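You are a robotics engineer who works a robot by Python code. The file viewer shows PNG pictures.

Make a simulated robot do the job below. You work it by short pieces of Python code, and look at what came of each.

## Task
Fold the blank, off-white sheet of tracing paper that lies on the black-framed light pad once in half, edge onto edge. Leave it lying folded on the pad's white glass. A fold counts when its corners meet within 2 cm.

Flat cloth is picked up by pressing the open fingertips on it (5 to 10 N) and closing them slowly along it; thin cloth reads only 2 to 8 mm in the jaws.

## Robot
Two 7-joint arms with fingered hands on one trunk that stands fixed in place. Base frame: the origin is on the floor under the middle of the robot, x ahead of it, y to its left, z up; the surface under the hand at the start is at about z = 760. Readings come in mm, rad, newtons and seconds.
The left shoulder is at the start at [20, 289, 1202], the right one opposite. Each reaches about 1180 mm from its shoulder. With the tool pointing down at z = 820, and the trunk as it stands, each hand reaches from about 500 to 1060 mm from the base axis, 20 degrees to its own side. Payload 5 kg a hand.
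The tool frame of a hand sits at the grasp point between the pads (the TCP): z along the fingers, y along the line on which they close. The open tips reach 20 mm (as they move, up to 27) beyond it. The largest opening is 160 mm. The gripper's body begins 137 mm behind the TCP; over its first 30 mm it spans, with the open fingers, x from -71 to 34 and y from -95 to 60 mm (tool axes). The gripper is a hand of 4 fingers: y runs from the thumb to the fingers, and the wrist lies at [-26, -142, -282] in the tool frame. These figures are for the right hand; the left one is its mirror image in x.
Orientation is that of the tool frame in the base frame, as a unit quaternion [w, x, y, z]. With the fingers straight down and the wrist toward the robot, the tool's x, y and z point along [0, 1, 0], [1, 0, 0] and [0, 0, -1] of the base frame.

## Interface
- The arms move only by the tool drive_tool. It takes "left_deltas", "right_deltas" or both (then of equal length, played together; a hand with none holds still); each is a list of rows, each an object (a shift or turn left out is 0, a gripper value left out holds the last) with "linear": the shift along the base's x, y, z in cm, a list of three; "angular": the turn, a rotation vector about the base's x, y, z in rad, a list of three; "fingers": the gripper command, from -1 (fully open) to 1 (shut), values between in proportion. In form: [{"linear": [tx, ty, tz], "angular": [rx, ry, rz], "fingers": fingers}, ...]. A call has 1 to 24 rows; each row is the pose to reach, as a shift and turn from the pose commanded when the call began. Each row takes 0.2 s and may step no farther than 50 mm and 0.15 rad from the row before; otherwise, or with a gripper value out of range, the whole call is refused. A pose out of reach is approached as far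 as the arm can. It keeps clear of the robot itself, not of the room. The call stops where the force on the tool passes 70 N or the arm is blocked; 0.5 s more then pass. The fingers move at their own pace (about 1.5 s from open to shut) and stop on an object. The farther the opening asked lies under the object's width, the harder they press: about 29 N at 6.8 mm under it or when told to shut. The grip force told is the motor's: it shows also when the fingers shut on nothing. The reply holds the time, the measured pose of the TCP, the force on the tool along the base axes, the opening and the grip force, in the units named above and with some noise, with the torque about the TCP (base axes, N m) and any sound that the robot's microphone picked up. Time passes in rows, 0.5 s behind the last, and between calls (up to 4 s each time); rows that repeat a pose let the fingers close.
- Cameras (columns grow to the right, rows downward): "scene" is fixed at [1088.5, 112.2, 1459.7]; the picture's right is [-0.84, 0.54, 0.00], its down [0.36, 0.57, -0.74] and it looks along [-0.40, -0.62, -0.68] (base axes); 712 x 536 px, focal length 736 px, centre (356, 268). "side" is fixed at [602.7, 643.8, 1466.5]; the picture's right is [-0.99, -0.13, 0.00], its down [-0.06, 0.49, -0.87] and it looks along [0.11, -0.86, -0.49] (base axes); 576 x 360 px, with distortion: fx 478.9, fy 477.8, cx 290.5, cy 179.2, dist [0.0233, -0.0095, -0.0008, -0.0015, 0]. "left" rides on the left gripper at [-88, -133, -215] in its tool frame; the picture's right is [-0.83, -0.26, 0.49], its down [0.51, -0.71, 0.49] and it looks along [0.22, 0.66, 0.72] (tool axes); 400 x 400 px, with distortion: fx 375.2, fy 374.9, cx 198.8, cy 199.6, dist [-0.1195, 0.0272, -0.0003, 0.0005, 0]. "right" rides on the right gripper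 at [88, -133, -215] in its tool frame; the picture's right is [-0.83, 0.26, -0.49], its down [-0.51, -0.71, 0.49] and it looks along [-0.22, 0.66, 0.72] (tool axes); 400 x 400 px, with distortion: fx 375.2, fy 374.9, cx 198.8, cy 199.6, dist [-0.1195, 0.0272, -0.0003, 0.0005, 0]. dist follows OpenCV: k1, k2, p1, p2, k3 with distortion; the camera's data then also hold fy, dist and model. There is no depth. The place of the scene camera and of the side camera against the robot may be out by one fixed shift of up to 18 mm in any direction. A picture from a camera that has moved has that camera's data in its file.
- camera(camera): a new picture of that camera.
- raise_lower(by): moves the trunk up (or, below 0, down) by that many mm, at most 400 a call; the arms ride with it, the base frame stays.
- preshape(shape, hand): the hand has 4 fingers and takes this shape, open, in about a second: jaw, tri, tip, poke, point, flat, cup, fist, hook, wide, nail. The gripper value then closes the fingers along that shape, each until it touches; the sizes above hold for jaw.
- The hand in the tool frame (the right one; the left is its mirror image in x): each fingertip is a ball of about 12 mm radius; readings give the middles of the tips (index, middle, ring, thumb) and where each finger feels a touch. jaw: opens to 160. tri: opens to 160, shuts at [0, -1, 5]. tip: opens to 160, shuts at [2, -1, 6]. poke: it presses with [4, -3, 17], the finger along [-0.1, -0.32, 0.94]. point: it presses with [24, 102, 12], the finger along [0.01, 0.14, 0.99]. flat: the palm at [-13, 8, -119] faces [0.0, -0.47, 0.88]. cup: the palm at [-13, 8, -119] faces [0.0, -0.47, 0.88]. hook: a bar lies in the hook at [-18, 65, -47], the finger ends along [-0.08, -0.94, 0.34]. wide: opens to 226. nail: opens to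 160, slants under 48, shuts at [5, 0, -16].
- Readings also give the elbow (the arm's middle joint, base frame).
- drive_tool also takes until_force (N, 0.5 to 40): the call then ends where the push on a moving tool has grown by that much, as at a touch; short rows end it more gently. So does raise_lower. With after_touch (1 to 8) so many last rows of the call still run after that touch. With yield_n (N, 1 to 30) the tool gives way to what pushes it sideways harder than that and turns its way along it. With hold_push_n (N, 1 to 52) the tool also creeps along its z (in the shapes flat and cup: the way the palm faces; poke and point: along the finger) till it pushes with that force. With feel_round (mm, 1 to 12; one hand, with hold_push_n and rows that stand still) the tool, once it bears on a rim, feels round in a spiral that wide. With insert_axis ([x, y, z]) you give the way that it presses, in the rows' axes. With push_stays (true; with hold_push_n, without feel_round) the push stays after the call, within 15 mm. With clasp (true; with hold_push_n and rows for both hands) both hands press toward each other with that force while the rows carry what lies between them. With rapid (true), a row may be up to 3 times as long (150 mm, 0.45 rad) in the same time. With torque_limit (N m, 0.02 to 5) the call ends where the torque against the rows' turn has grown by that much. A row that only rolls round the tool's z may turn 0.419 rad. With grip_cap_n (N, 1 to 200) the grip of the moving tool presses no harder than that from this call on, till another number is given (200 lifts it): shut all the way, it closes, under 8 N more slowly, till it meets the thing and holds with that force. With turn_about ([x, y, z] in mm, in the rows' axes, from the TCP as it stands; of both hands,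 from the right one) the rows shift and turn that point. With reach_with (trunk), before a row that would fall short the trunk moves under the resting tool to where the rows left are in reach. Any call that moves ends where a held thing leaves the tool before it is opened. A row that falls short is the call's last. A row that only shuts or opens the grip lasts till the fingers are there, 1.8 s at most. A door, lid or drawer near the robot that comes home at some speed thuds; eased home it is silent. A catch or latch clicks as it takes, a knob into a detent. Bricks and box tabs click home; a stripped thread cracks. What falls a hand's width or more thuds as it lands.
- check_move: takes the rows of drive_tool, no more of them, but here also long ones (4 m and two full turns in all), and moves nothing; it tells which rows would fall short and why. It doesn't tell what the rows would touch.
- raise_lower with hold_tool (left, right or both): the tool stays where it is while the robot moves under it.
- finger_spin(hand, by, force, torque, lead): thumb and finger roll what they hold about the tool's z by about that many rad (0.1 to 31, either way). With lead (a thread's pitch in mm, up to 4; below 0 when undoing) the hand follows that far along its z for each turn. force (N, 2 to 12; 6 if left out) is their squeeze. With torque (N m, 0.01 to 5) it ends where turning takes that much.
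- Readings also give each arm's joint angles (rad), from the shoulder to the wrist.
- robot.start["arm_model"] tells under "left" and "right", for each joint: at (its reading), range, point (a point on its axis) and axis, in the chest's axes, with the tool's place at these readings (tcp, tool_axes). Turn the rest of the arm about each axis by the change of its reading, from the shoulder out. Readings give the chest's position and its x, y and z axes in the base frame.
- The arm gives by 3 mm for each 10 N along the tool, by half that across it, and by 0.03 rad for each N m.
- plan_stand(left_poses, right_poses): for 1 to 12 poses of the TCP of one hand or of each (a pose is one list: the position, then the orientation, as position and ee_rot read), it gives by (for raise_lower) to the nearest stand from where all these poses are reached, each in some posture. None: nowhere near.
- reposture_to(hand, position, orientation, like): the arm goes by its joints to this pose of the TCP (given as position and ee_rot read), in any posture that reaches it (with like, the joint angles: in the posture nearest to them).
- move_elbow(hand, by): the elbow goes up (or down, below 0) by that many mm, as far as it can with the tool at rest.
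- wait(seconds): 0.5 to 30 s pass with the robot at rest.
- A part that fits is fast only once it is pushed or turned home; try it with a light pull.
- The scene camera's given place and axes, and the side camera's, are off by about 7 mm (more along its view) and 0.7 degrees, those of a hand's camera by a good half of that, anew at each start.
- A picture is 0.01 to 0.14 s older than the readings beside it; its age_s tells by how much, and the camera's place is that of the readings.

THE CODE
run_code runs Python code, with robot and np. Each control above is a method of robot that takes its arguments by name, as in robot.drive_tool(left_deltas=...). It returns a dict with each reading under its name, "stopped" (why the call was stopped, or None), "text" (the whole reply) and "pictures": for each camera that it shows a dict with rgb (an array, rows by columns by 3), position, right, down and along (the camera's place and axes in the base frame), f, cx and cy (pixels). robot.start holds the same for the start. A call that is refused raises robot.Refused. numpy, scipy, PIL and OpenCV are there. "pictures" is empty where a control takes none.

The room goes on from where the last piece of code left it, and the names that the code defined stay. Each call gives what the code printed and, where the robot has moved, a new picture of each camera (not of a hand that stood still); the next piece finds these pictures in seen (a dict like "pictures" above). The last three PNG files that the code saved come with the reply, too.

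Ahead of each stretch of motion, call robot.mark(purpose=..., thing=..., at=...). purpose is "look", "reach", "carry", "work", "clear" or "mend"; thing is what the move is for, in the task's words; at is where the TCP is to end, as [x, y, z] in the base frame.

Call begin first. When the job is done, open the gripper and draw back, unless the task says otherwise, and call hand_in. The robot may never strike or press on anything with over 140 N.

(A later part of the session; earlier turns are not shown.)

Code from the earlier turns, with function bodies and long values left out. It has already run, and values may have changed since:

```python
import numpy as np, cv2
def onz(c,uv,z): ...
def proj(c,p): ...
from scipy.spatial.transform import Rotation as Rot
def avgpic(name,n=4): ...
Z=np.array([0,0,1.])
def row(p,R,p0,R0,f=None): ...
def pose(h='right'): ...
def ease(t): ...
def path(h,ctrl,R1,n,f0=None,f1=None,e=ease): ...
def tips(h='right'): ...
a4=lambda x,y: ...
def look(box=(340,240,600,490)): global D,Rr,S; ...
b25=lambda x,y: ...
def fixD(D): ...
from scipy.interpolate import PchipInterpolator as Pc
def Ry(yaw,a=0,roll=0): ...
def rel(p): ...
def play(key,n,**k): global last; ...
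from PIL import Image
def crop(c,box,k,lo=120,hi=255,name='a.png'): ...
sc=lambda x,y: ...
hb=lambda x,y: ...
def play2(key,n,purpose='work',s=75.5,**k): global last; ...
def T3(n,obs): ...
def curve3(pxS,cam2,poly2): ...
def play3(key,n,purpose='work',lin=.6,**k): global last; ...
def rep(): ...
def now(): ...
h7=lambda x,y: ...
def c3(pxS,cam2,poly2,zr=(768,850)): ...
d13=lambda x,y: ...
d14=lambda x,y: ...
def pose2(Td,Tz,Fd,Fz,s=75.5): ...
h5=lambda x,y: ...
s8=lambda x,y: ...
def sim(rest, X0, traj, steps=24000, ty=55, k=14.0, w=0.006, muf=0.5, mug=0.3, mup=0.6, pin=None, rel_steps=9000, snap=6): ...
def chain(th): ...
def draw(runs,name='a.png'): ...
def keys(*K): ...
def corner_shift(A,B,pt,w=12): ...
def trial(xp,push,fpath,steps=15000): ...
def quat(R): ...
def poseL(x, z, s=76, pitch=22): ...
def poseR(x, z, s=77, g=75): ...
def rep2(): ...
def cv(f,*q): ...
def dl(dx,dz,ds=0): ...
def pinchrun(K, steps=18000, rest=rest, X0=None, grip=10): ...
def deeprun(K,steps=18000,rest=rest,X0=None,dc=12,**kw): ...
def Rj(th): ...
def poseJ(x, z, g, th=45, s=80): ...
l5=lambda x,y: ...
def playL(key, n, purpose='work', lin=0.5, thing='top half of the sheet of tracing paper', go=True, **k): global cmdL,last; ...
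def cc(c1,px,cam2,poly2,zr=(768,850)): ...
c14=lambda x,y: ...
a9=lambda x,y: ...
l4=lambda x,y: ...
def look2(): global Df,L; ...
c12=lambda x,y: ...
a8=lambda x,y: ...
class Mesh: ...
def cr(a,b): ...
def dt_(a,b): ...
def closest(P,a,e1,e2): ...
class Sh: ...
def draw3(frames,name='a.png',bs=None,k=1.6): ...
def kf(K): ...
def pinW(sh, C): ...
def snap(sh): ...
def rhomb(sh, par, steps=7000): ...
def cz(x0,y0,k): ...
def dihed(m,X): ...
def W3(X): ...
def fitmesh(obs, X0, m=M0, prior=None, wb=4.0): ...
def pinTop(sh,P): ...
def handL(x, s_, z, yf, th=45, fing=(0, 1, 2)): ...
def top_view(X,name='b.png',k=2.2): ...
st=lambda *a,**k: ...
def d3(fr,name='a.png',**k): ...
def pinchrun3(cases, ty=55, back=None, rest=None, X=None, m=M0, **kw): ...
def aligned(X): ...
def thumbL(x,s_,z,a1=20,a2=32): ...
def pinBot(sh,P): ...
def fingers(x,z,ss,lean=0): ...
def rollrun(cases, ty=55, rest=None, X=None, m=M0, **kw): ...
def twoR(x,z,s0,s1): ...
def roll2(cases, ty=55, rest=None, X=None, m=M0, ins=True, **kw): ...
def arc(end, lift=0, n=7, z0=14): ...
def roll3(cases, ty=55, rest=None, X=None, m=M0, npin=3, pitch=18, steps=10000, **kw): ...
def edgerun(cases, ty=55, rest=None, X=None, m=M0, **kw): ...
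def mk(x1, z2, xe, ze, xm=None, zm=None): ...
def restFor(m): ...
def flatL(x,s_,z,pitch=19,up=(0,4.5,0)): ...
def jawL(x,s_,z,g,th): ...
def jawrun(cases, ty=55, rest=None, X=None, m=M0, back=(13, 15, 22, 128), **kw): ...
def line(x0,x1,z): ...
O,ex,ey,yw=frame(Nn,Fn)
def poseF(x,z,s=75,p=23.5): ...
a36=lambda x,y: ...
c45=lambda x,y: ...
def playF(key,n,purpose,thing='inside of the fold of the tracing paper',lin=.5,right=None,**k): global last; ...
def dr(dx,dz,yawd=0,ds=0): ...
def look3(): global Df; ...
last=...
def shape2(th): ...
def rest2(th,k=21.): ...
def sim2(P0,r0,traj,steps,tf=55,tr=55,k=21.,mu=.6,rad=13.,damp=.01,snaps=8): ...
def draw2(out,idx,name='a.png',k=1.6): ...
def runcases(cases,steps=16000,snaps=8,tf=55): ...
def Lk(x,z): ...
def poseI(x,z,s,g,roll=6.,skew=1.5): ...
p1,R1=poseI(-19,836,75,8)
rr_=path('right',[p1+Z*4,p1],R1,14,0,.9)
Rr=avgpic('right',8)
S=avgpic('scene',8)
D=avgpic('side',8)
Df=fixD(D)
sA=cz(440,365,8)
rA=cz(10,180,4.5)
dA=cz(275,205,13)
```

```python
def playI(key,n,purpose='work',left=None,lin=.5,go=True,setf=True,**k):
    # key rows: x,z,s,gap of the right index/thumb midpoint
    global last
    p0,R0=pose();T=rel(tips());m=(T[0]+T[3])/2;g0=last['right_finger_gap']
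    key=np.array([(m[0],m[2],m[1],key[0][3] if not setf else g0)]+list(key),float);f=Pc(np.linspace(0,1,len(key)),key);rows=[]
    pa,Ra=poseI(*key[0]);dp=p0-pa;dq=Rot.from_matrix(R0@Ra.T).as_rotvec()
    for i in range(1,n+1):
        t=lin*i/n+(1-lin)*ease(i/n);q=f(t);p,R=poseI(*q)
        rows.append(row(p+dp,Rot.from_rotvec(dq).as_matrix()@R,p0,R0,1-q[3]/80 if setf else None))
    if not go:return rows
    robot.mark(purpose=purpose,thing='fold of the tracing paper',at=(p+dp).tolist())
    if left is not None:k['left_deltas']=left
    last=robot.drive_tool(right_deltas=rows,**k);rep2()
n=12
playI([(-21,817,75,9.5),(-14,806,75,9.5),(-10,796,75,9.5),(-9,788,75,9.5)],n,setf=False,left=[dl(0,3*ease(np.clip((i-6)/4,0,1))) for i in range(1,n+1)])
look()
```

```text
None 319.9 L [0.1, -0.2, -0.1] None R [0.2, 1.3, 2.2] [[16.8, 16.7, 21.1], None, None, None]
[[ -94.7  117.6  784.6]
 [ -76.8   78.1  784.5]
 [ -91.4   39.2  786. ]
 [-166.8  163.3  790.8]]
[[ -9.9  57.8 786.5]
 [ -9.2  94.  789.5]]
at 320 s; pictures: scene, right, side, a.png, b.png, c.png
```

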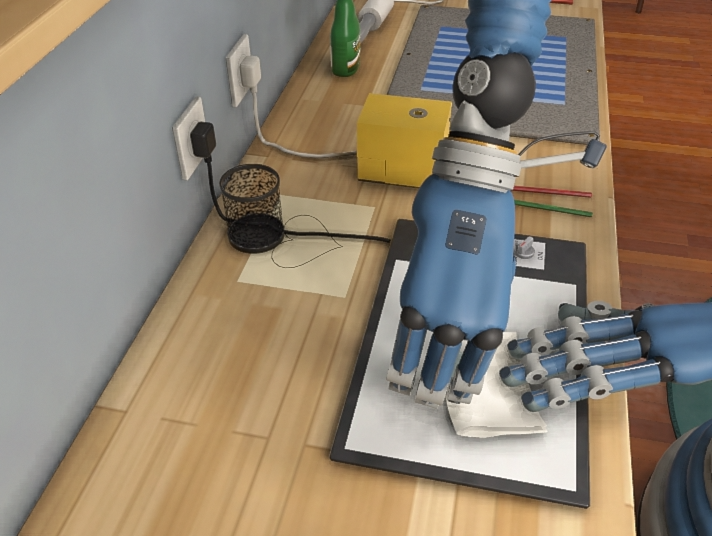

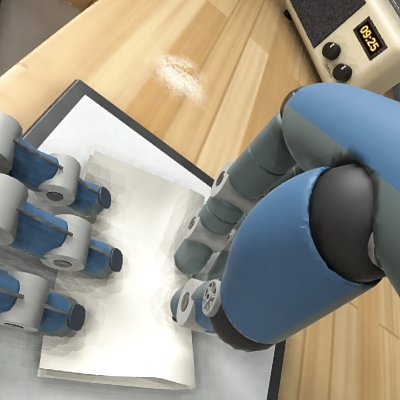

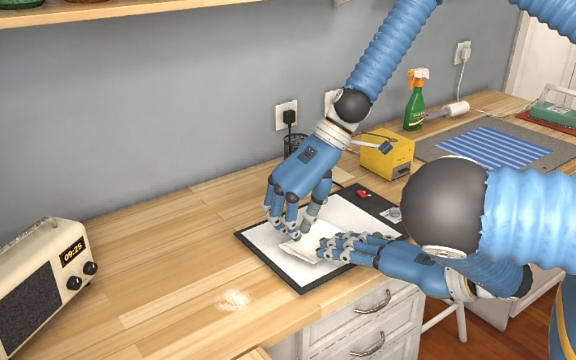

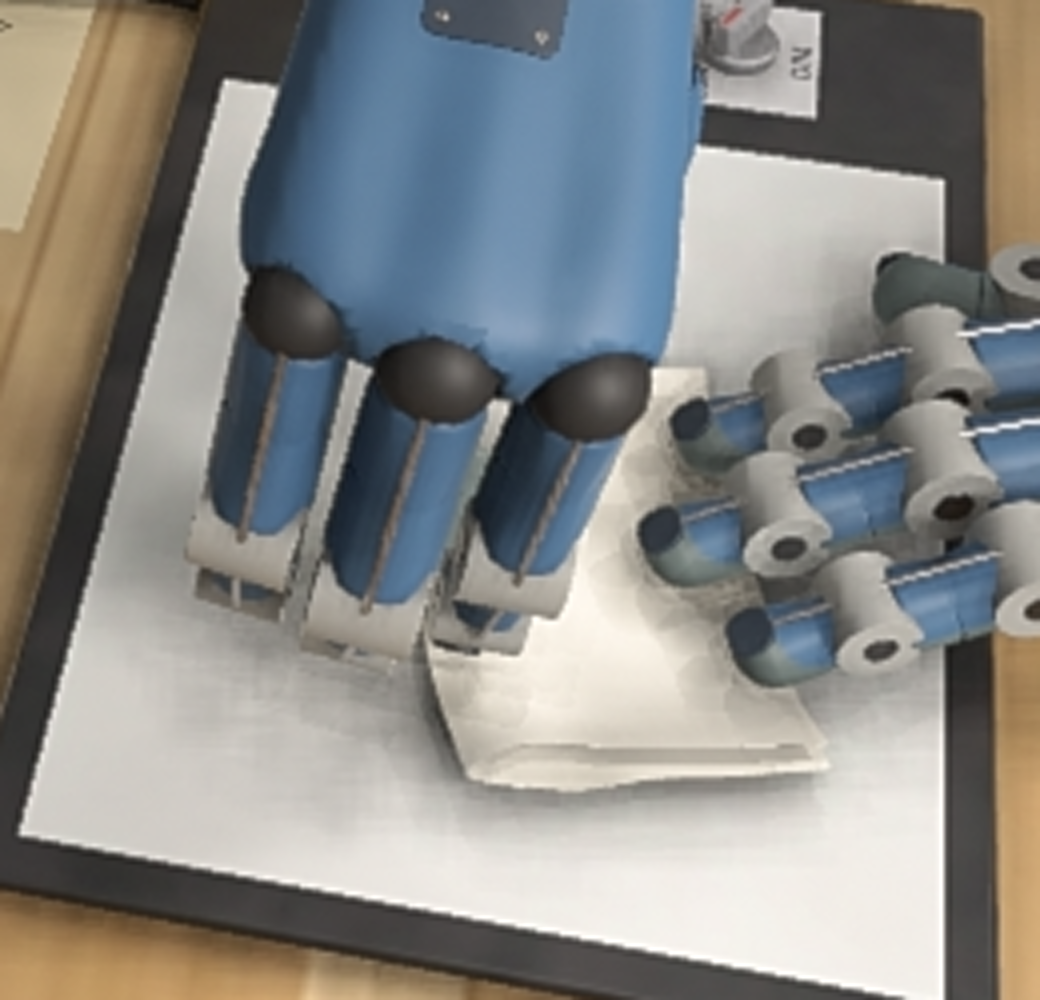

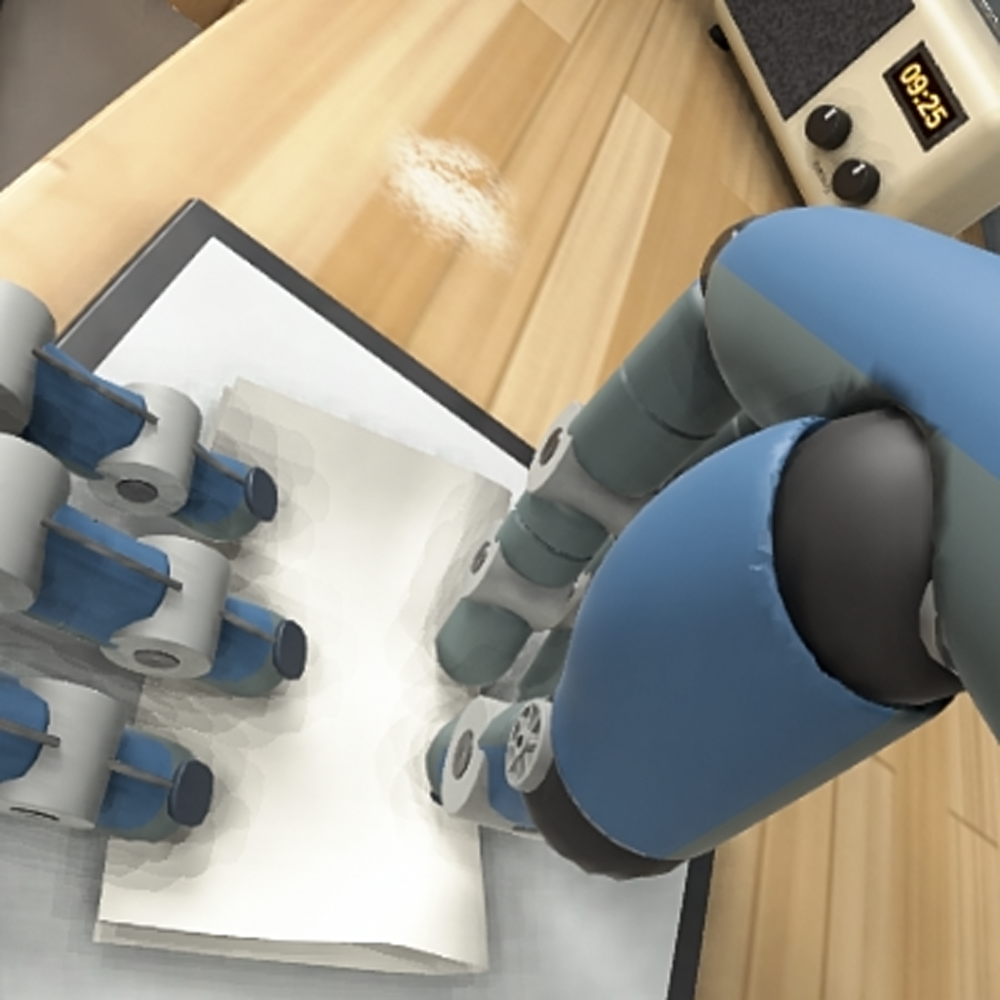

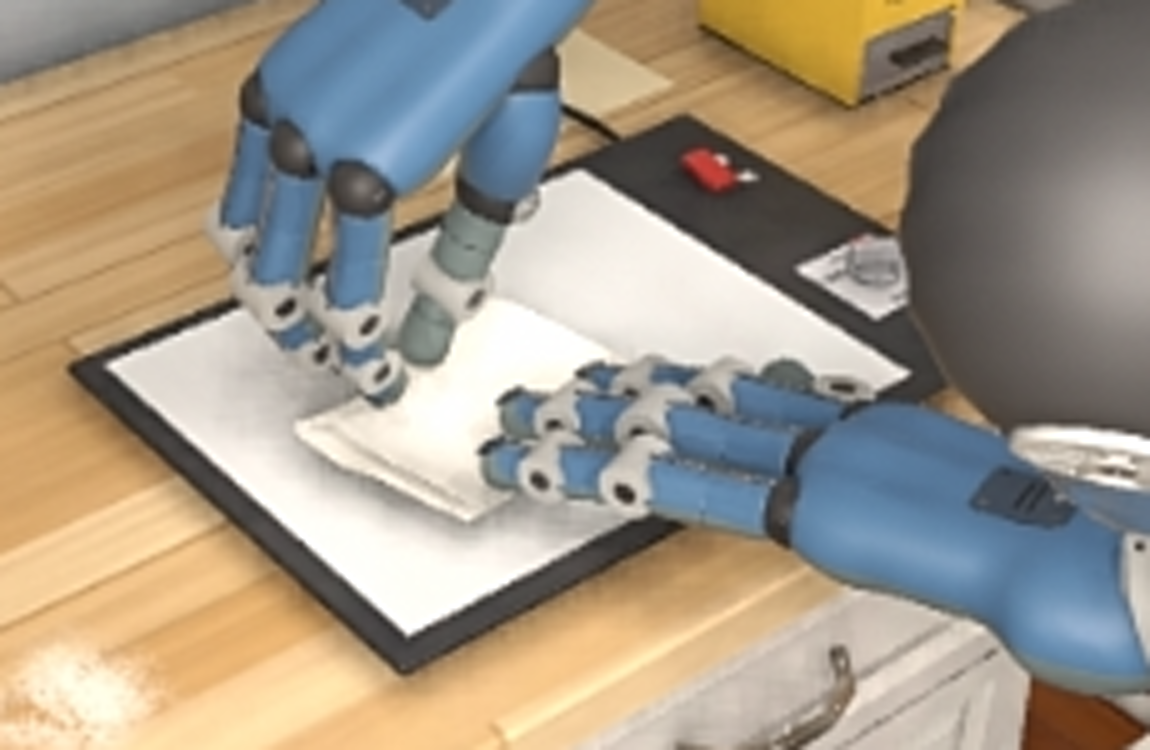

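```python
Rr=avgpic('right',8);S=avgpic('scene',8);D=avgpic('side',8);Df=fixD(D)
crop(S,(440,365,565,450),8,100,255,'a.png');crop(Rr,(25,140,225,400),4,90,255,'b.png');crop(D,(275,205,355,275),13,130,255,'c.png')
```

```text
at 320 s; pictures: a.png, b.png, c.png
```

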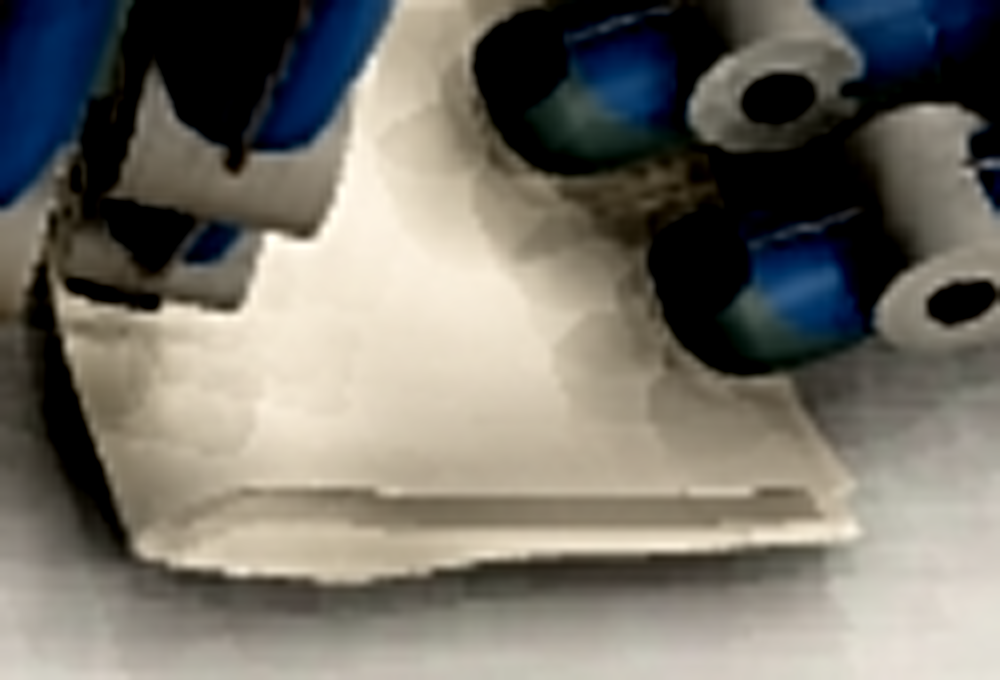

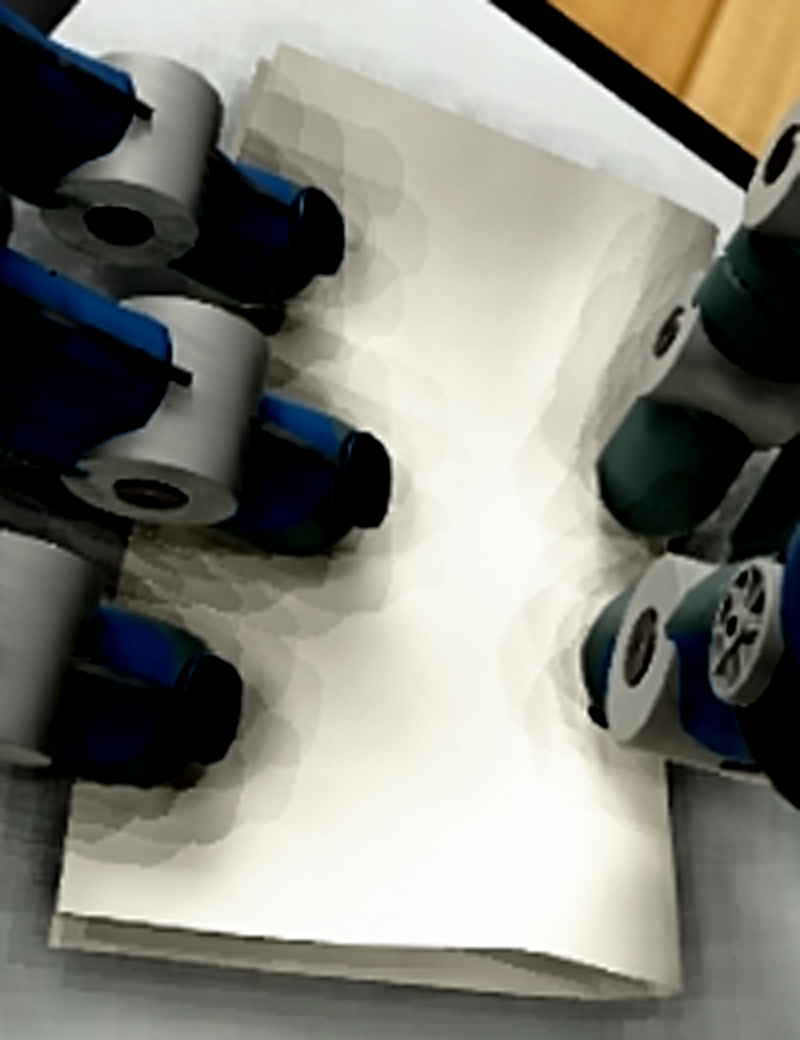

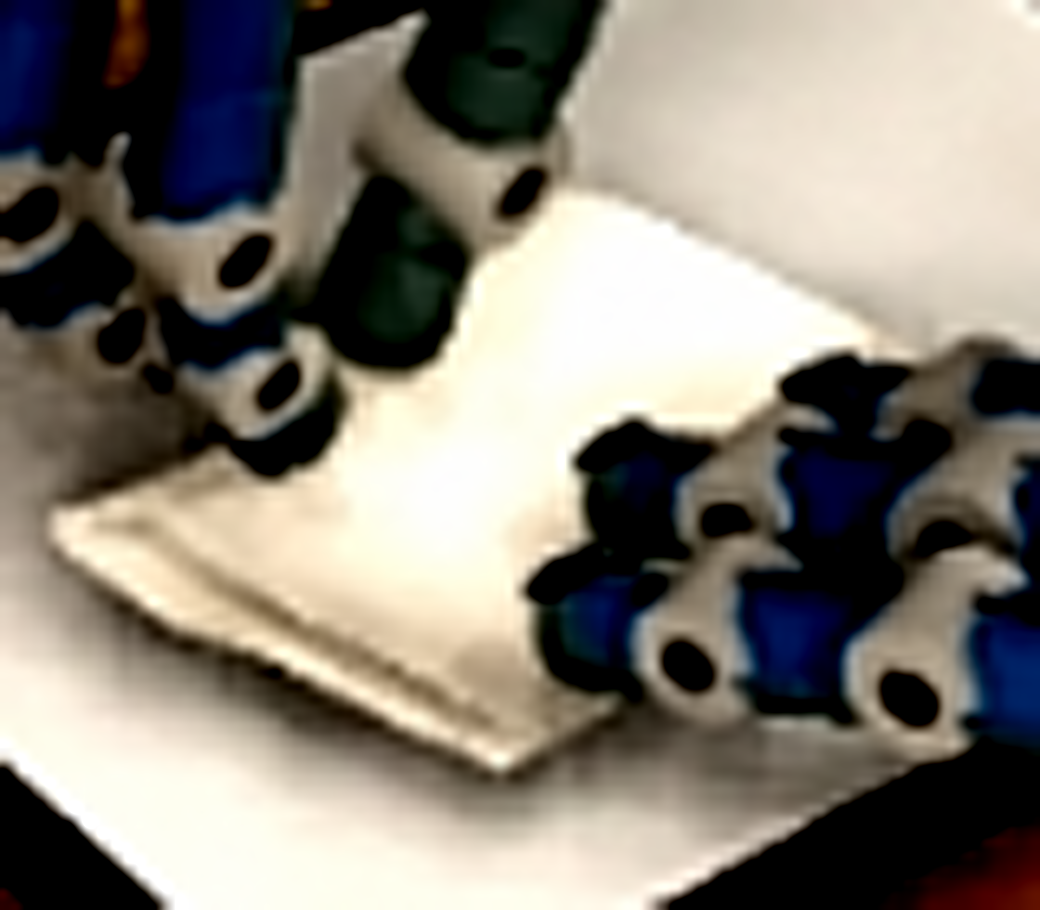

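```python
rB=cz(25,140,4)
T3('near spine',[(S,sA((135,550))),(Rr,rB((717,230))),(Df,dA((52,528)))])
T3('near top',[(S,sA((853,487))),(Rr,rB((281,43)))])
T3('near bot',[(S,sA((860,535))),(Rr,rB((259,60))),(Df,dA((503,772)))])
for z in (773,780,787,794):
    print(z,'far',rel(onz(Rr,rB((681,993)),z)).round(1),rel(onz(Rr,rB((667,770)),z)).round(1),'near',[rel(onz(S,sA(q),z))[0,:2].round(1).tolist() for q in [(100,450),(65,340),(52,250)]])
print(rel(onz(Rr,rB((49,945)),780)),rel(onz(Rr,rB((59,912)),790)))
im=crop(Rr,(120,180,230,400),5,40,255,'b.png').astype(np.uint8).copy()
for T in tips()[[0,3]]:
    for P_,col in ((T,(255,0,0)),(np.r_[T[:2],773],(0,255,0))):
        q=proj(Rr,P_)[0];cv2.circle(im,(int((q[0]-120+.5)*5),int((q[1]-180+.5)*5)),4,col,-1)
    for a in np.linspace(0,6.28,40):
        v=T-Rr['position'];v/=np.linalg.norm(v);e1=np.cross(v,Z);e1/=np.linalg.norm(e1);e2=np.cross(v,e1);q=proj(Rr,T+12*(e1*np.cos(a)+e2*np.sin(a)))[0];cv2.circle(im,(int((q[0]-120+.5)*5),int((q[1]-180+.5)*5)),1,(255,0,0),-1)
for s in range(0,151,10):
    q=proj(Rr,O+ey*s+Z*773)[0];cv2.circle(im,(int((q[0]-120+.5)*5),int((q[1]-180+.5)*5)),3,(0,0,255),-1)
Image.fromarray(im).save('b.png')
```

```text
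near spine [ -1.1   3.5 789.3] [0.7 0.4 0.5]
near top [-98.1   4.2 792.4] [1.9 1.9]
near bot [-99.3   1.9 783.4] [2.7 2.3 0.9]
773 far [[  7.4 145.1 773. ]] [[  2.8 108.3 773. ]] near [[-2.9, 30.8], [-1.1, 50.0], [-1.8, 66.0]]
780 far [[  2.6 145.9 780. ]] [[ -1.8 110.2 780. ]] near [[-1.4, 25.9], [0.4, 44.8], [-0.4, 60.7]]
787 far [[ -2.2 146.7 787. ]] [[ -6.5 112.2 787. ]] near [[0.1, 20.9], [1.8, 39.7], [1.1, 55.4]]
794 far [[ -7.  147.5 794. ]] [[-11.1 114.2 794. ]] near [[1.5, 15.9], [3.3, 34.5], [2.5, 50.1]]
[[-97.8 150.  780. ]] [[-99.7 146.9 790. ]]
at 320 s; pictures: b.png
```

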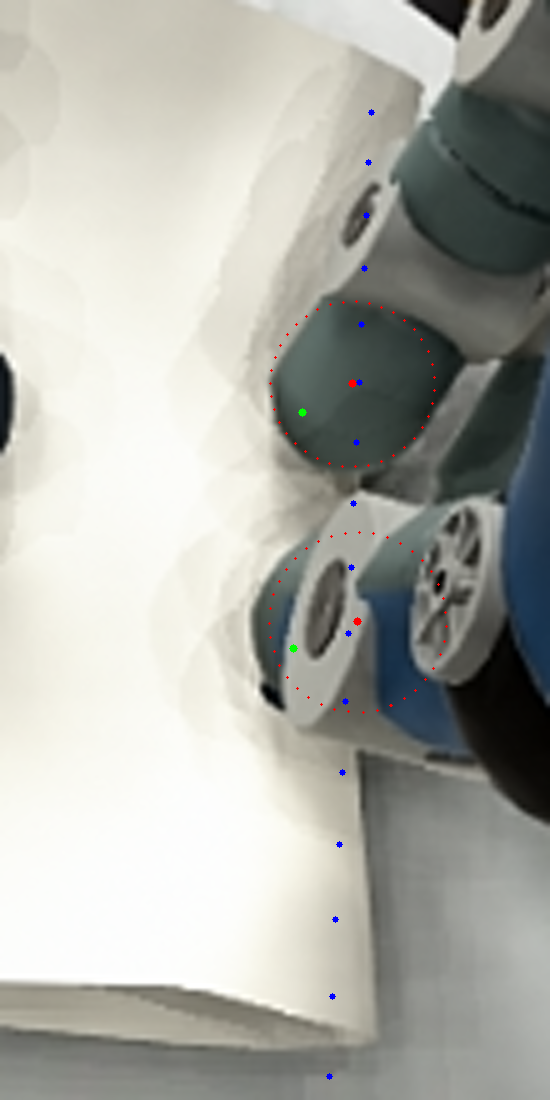

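```python
p0,R0=pose();T=rel(tips());m=(T[0]+T[3])/2;g0=last['right_finger_gap']
key=np.array([(m[0],m[1],g0,1.5,0),(-7,75.5,28,1.2,.6),(-5.8,75,56,.8,.8),(-5.4,74.7,86,.6,.8),(-5.3,74.5,112,.5,.8)]);f=Pc(np.linspace(0,1,5),key)
def pI(q):
    p,R=poseI(q[0],m[2],q[1],q[2],6.,q[3]);c=O+ex*q[0]+ey*q[1]+Z*m[2];Rx=Rot.from_rotvec(ex*np.radians(q[4])).as_matrix();return c+Rx@(p-c),Rx@R
pa,Ra=pI(key[0]);dp=p0-pa;dq=R0@Ra.T;rows=[];n=18
for i in range(1,n+1):
    q=f(.6*i/n+.4*ease(i/n));p,R=pI(q);rows.append(row(p+dp,dq@R,p0,R0,1-q[2]/80))
rows+=[rows[-1]]*2
robot.mark(purpose='work',thing='fold of the tracing paper',at=(p+dp).tolist())
last=robot.drive_tool(right_deltas=rows,hold_push_n=12,push_stays=True);rep2();print(last['right_finger_gap']);look()
```

```text
None 324.6 L [-0.2, -0.1, 0.4] None R [-1.1, -0.8, 13.5] [[17.0, 75.3, 20.4], None, None, [5.9, -74.4, 20.6]]
[[ -93.7  117.9  784.3]
 [ -75.8   78.4  784.2]
 [ -90.4   39.5  785.6]
 [-165.8  163.5  790.6]]
[[ -5.    3.3 785.3]
 [ -3.4 139.7 787.1]]
111.1
at 325 s; pictures: scene, right, side, a.png, b.png, c.png
```

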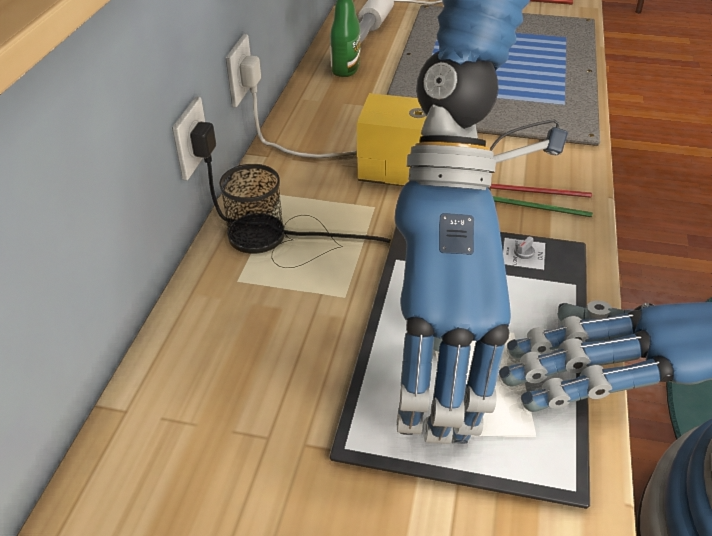

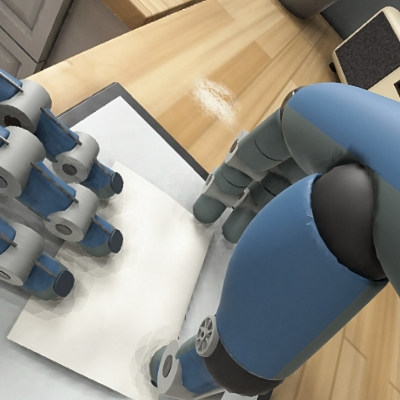

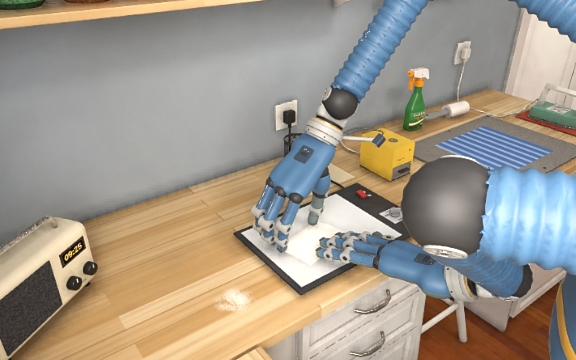

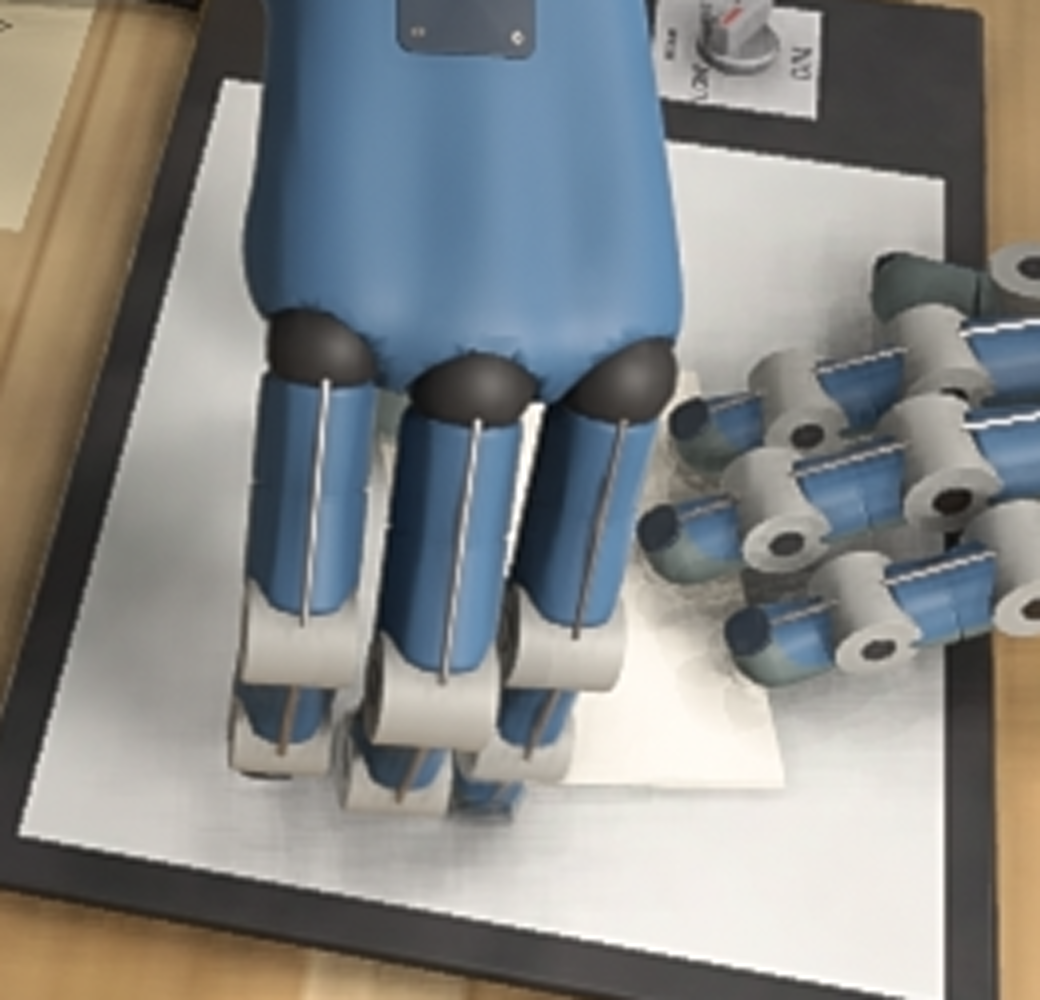

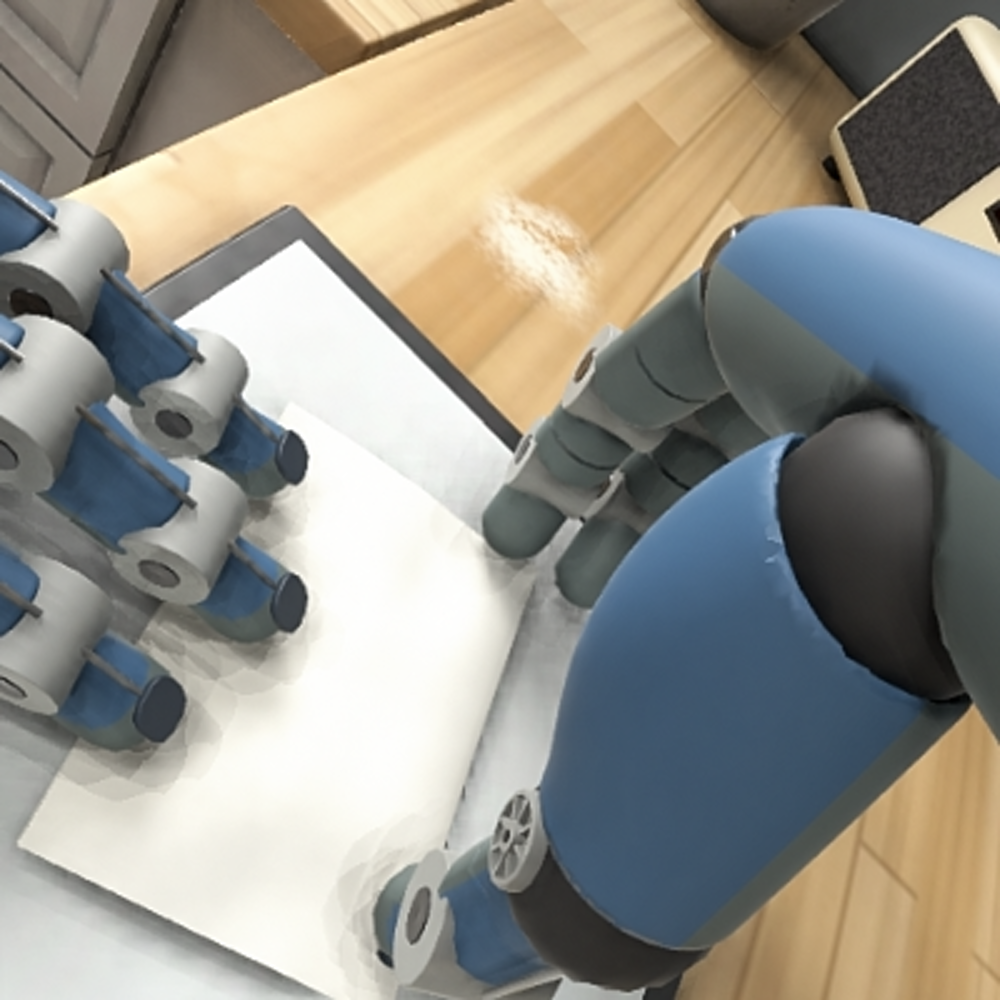

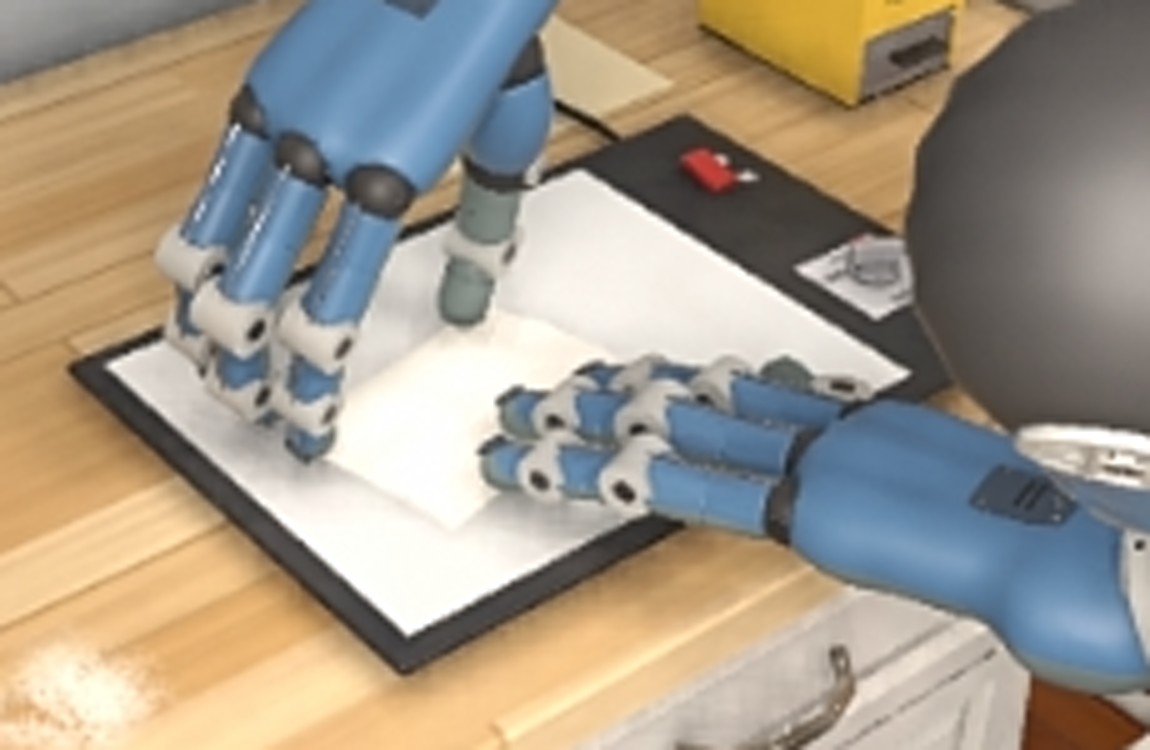

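```python
print(rel(onz(S,a4(783,787),773.5)),rel(onz(Rr,b25(290,402),773.5)),rel(onz(Rr,b25(18,845),775)),[rel(onz(Rr,b25(*q),773.5))[0].round(1).tolist() for q in [(535,578),(490,700),(447,840)]])
n=8
robot.mark(purpose='clear',thing='fold of the tracing paper',at=(pose()[0]+ex*14+Z*58).tolist())
fl=Pc([0,.3,.65,1],np.array([[0,0],[0,3],[-8,30],[-45,46]],float))
last=robot.drive_tool(right_deltas=[dr(14*ease(i/n)**3,58*ease(i/n)) for i in range(1,n+1)],left_deltas=[dl(*fl(i/n)) for i in range(1,n+1)]);rep2()
look()
```

```text
[[-91.    3.2 773.5]] [[-87.    7.3 773.5]] [[-97.4 155.2 775. ]] [[12.3, 16.1, 773.5], [6.3, 66.3, 773.5], [3.4, 111.9, 773.5]]
stopped in row 6 (right hand): the held thing left the tool; the commanded pose is now the measured one 326.4 L [0.8, -1.1, -0.6] None R [0.6, 1.0, -1.0] None
[[ -97.   116.9  802.6]
 [ -79.    77.5  802.5]
 [ -93.6   38.6  804. ]
 [-169.1  162.6  809.1]]
[[ -5.9   4.6 812. ]
 [ -3.7 140.7 813.5]]
at 327 s; pictures: scene, right, left, side, a.png, b.png, c.png
```

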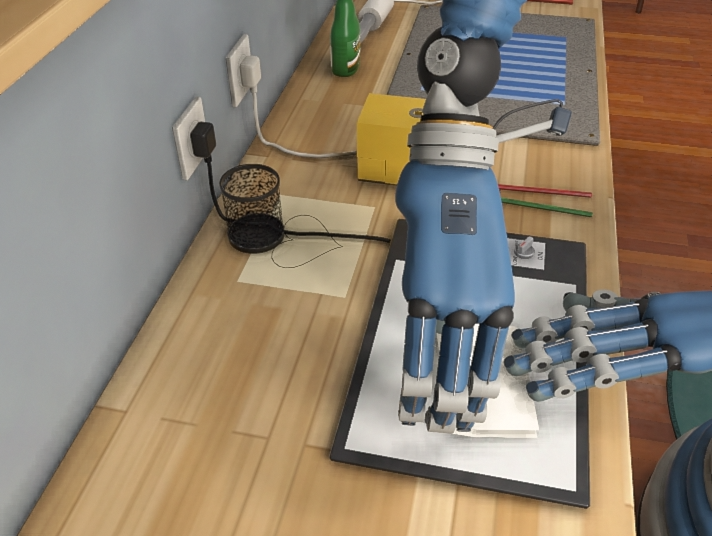

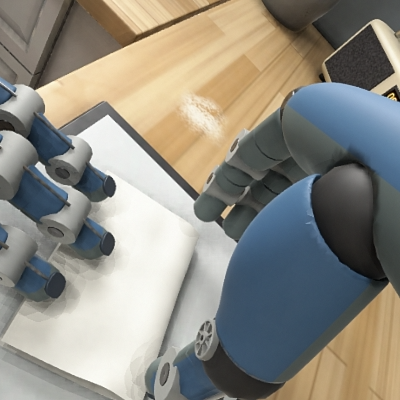

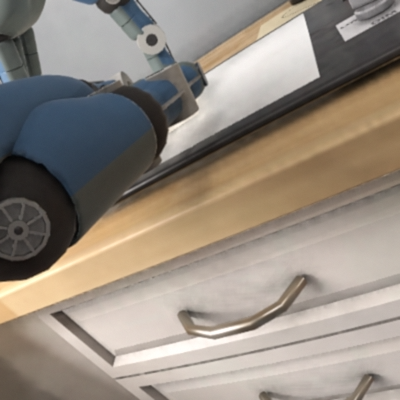

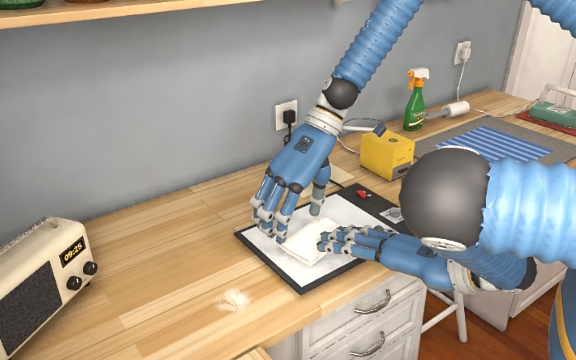

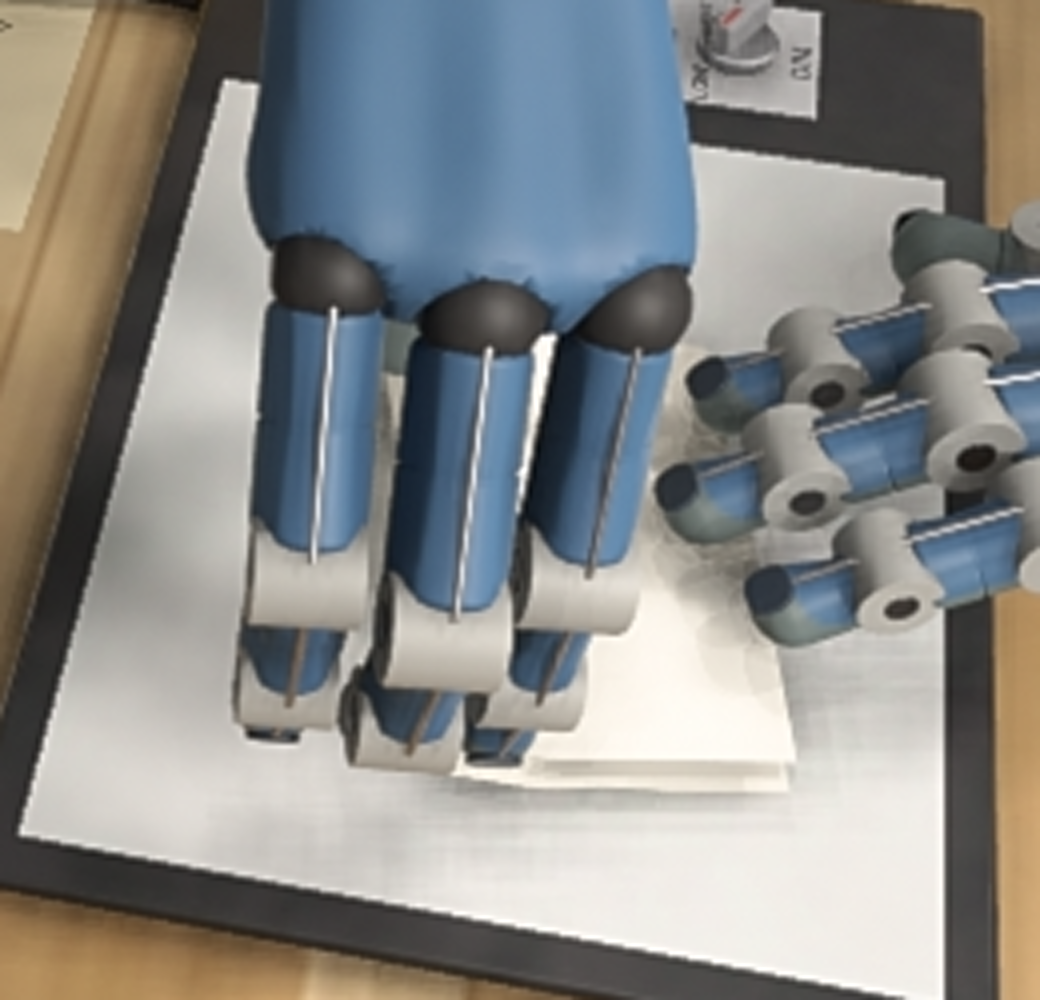

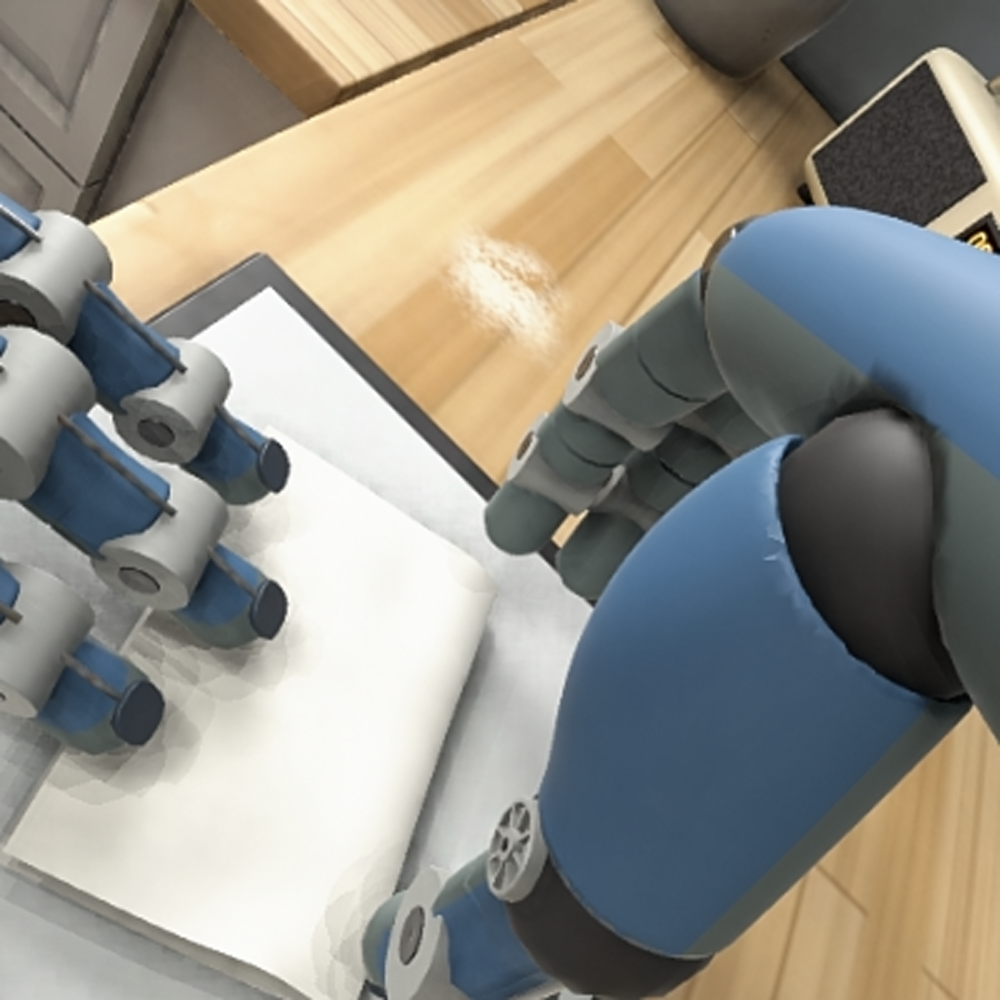

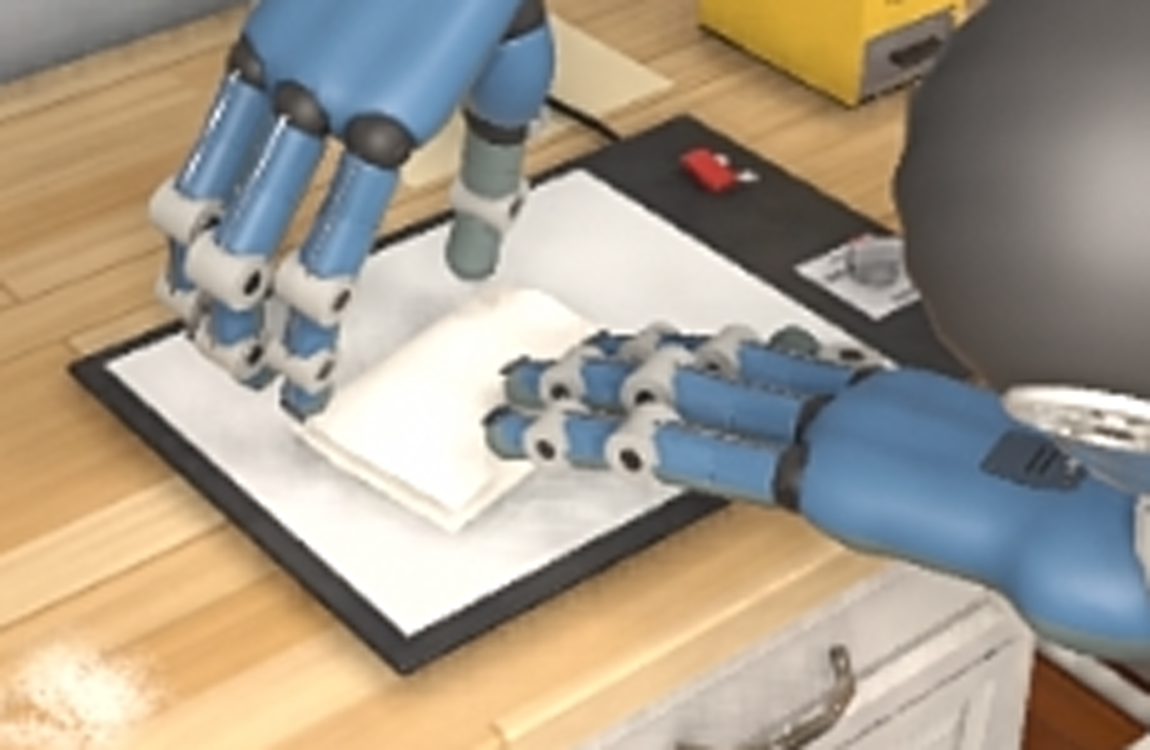

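```python
n=6
robot.mark(purpose='clear',thing='fold of the tracing paper',at=(pose()[0]+ex*18+Z*42).tolist())
last=robot.drive_tool(right_deltas=[dr(18*ease(i/n)**2,42*ease(i/n)) for i in range(1,n+1)],left_deltas=[dl(-55*ease(i/n)**2,32*ease(i/n)) for i in range(1,n+1)]);rep2()
look();Df=fixD(D)
crop(S,(440,310,570,450),7,90,250,'a.png');crop(D,(270,200,360,275),12,130,255,'c.png')
```

```text
None 329.4 L [0.1, -0.3, 0.3] None R [-0.6, -0.4, 0.7] None
[[-153.1  116.5  835.9]
 [-135.2   77.1  835.8]
 [-149.8   38.2  837.2]
 [-225.3  162.2  842.2]]
[[ 12.6   3.6 855.6]
 [ 14.3 140.9 855.7]]
at 329 s; pictures: scene, right, left, side, b.png, a.png, c.png
```

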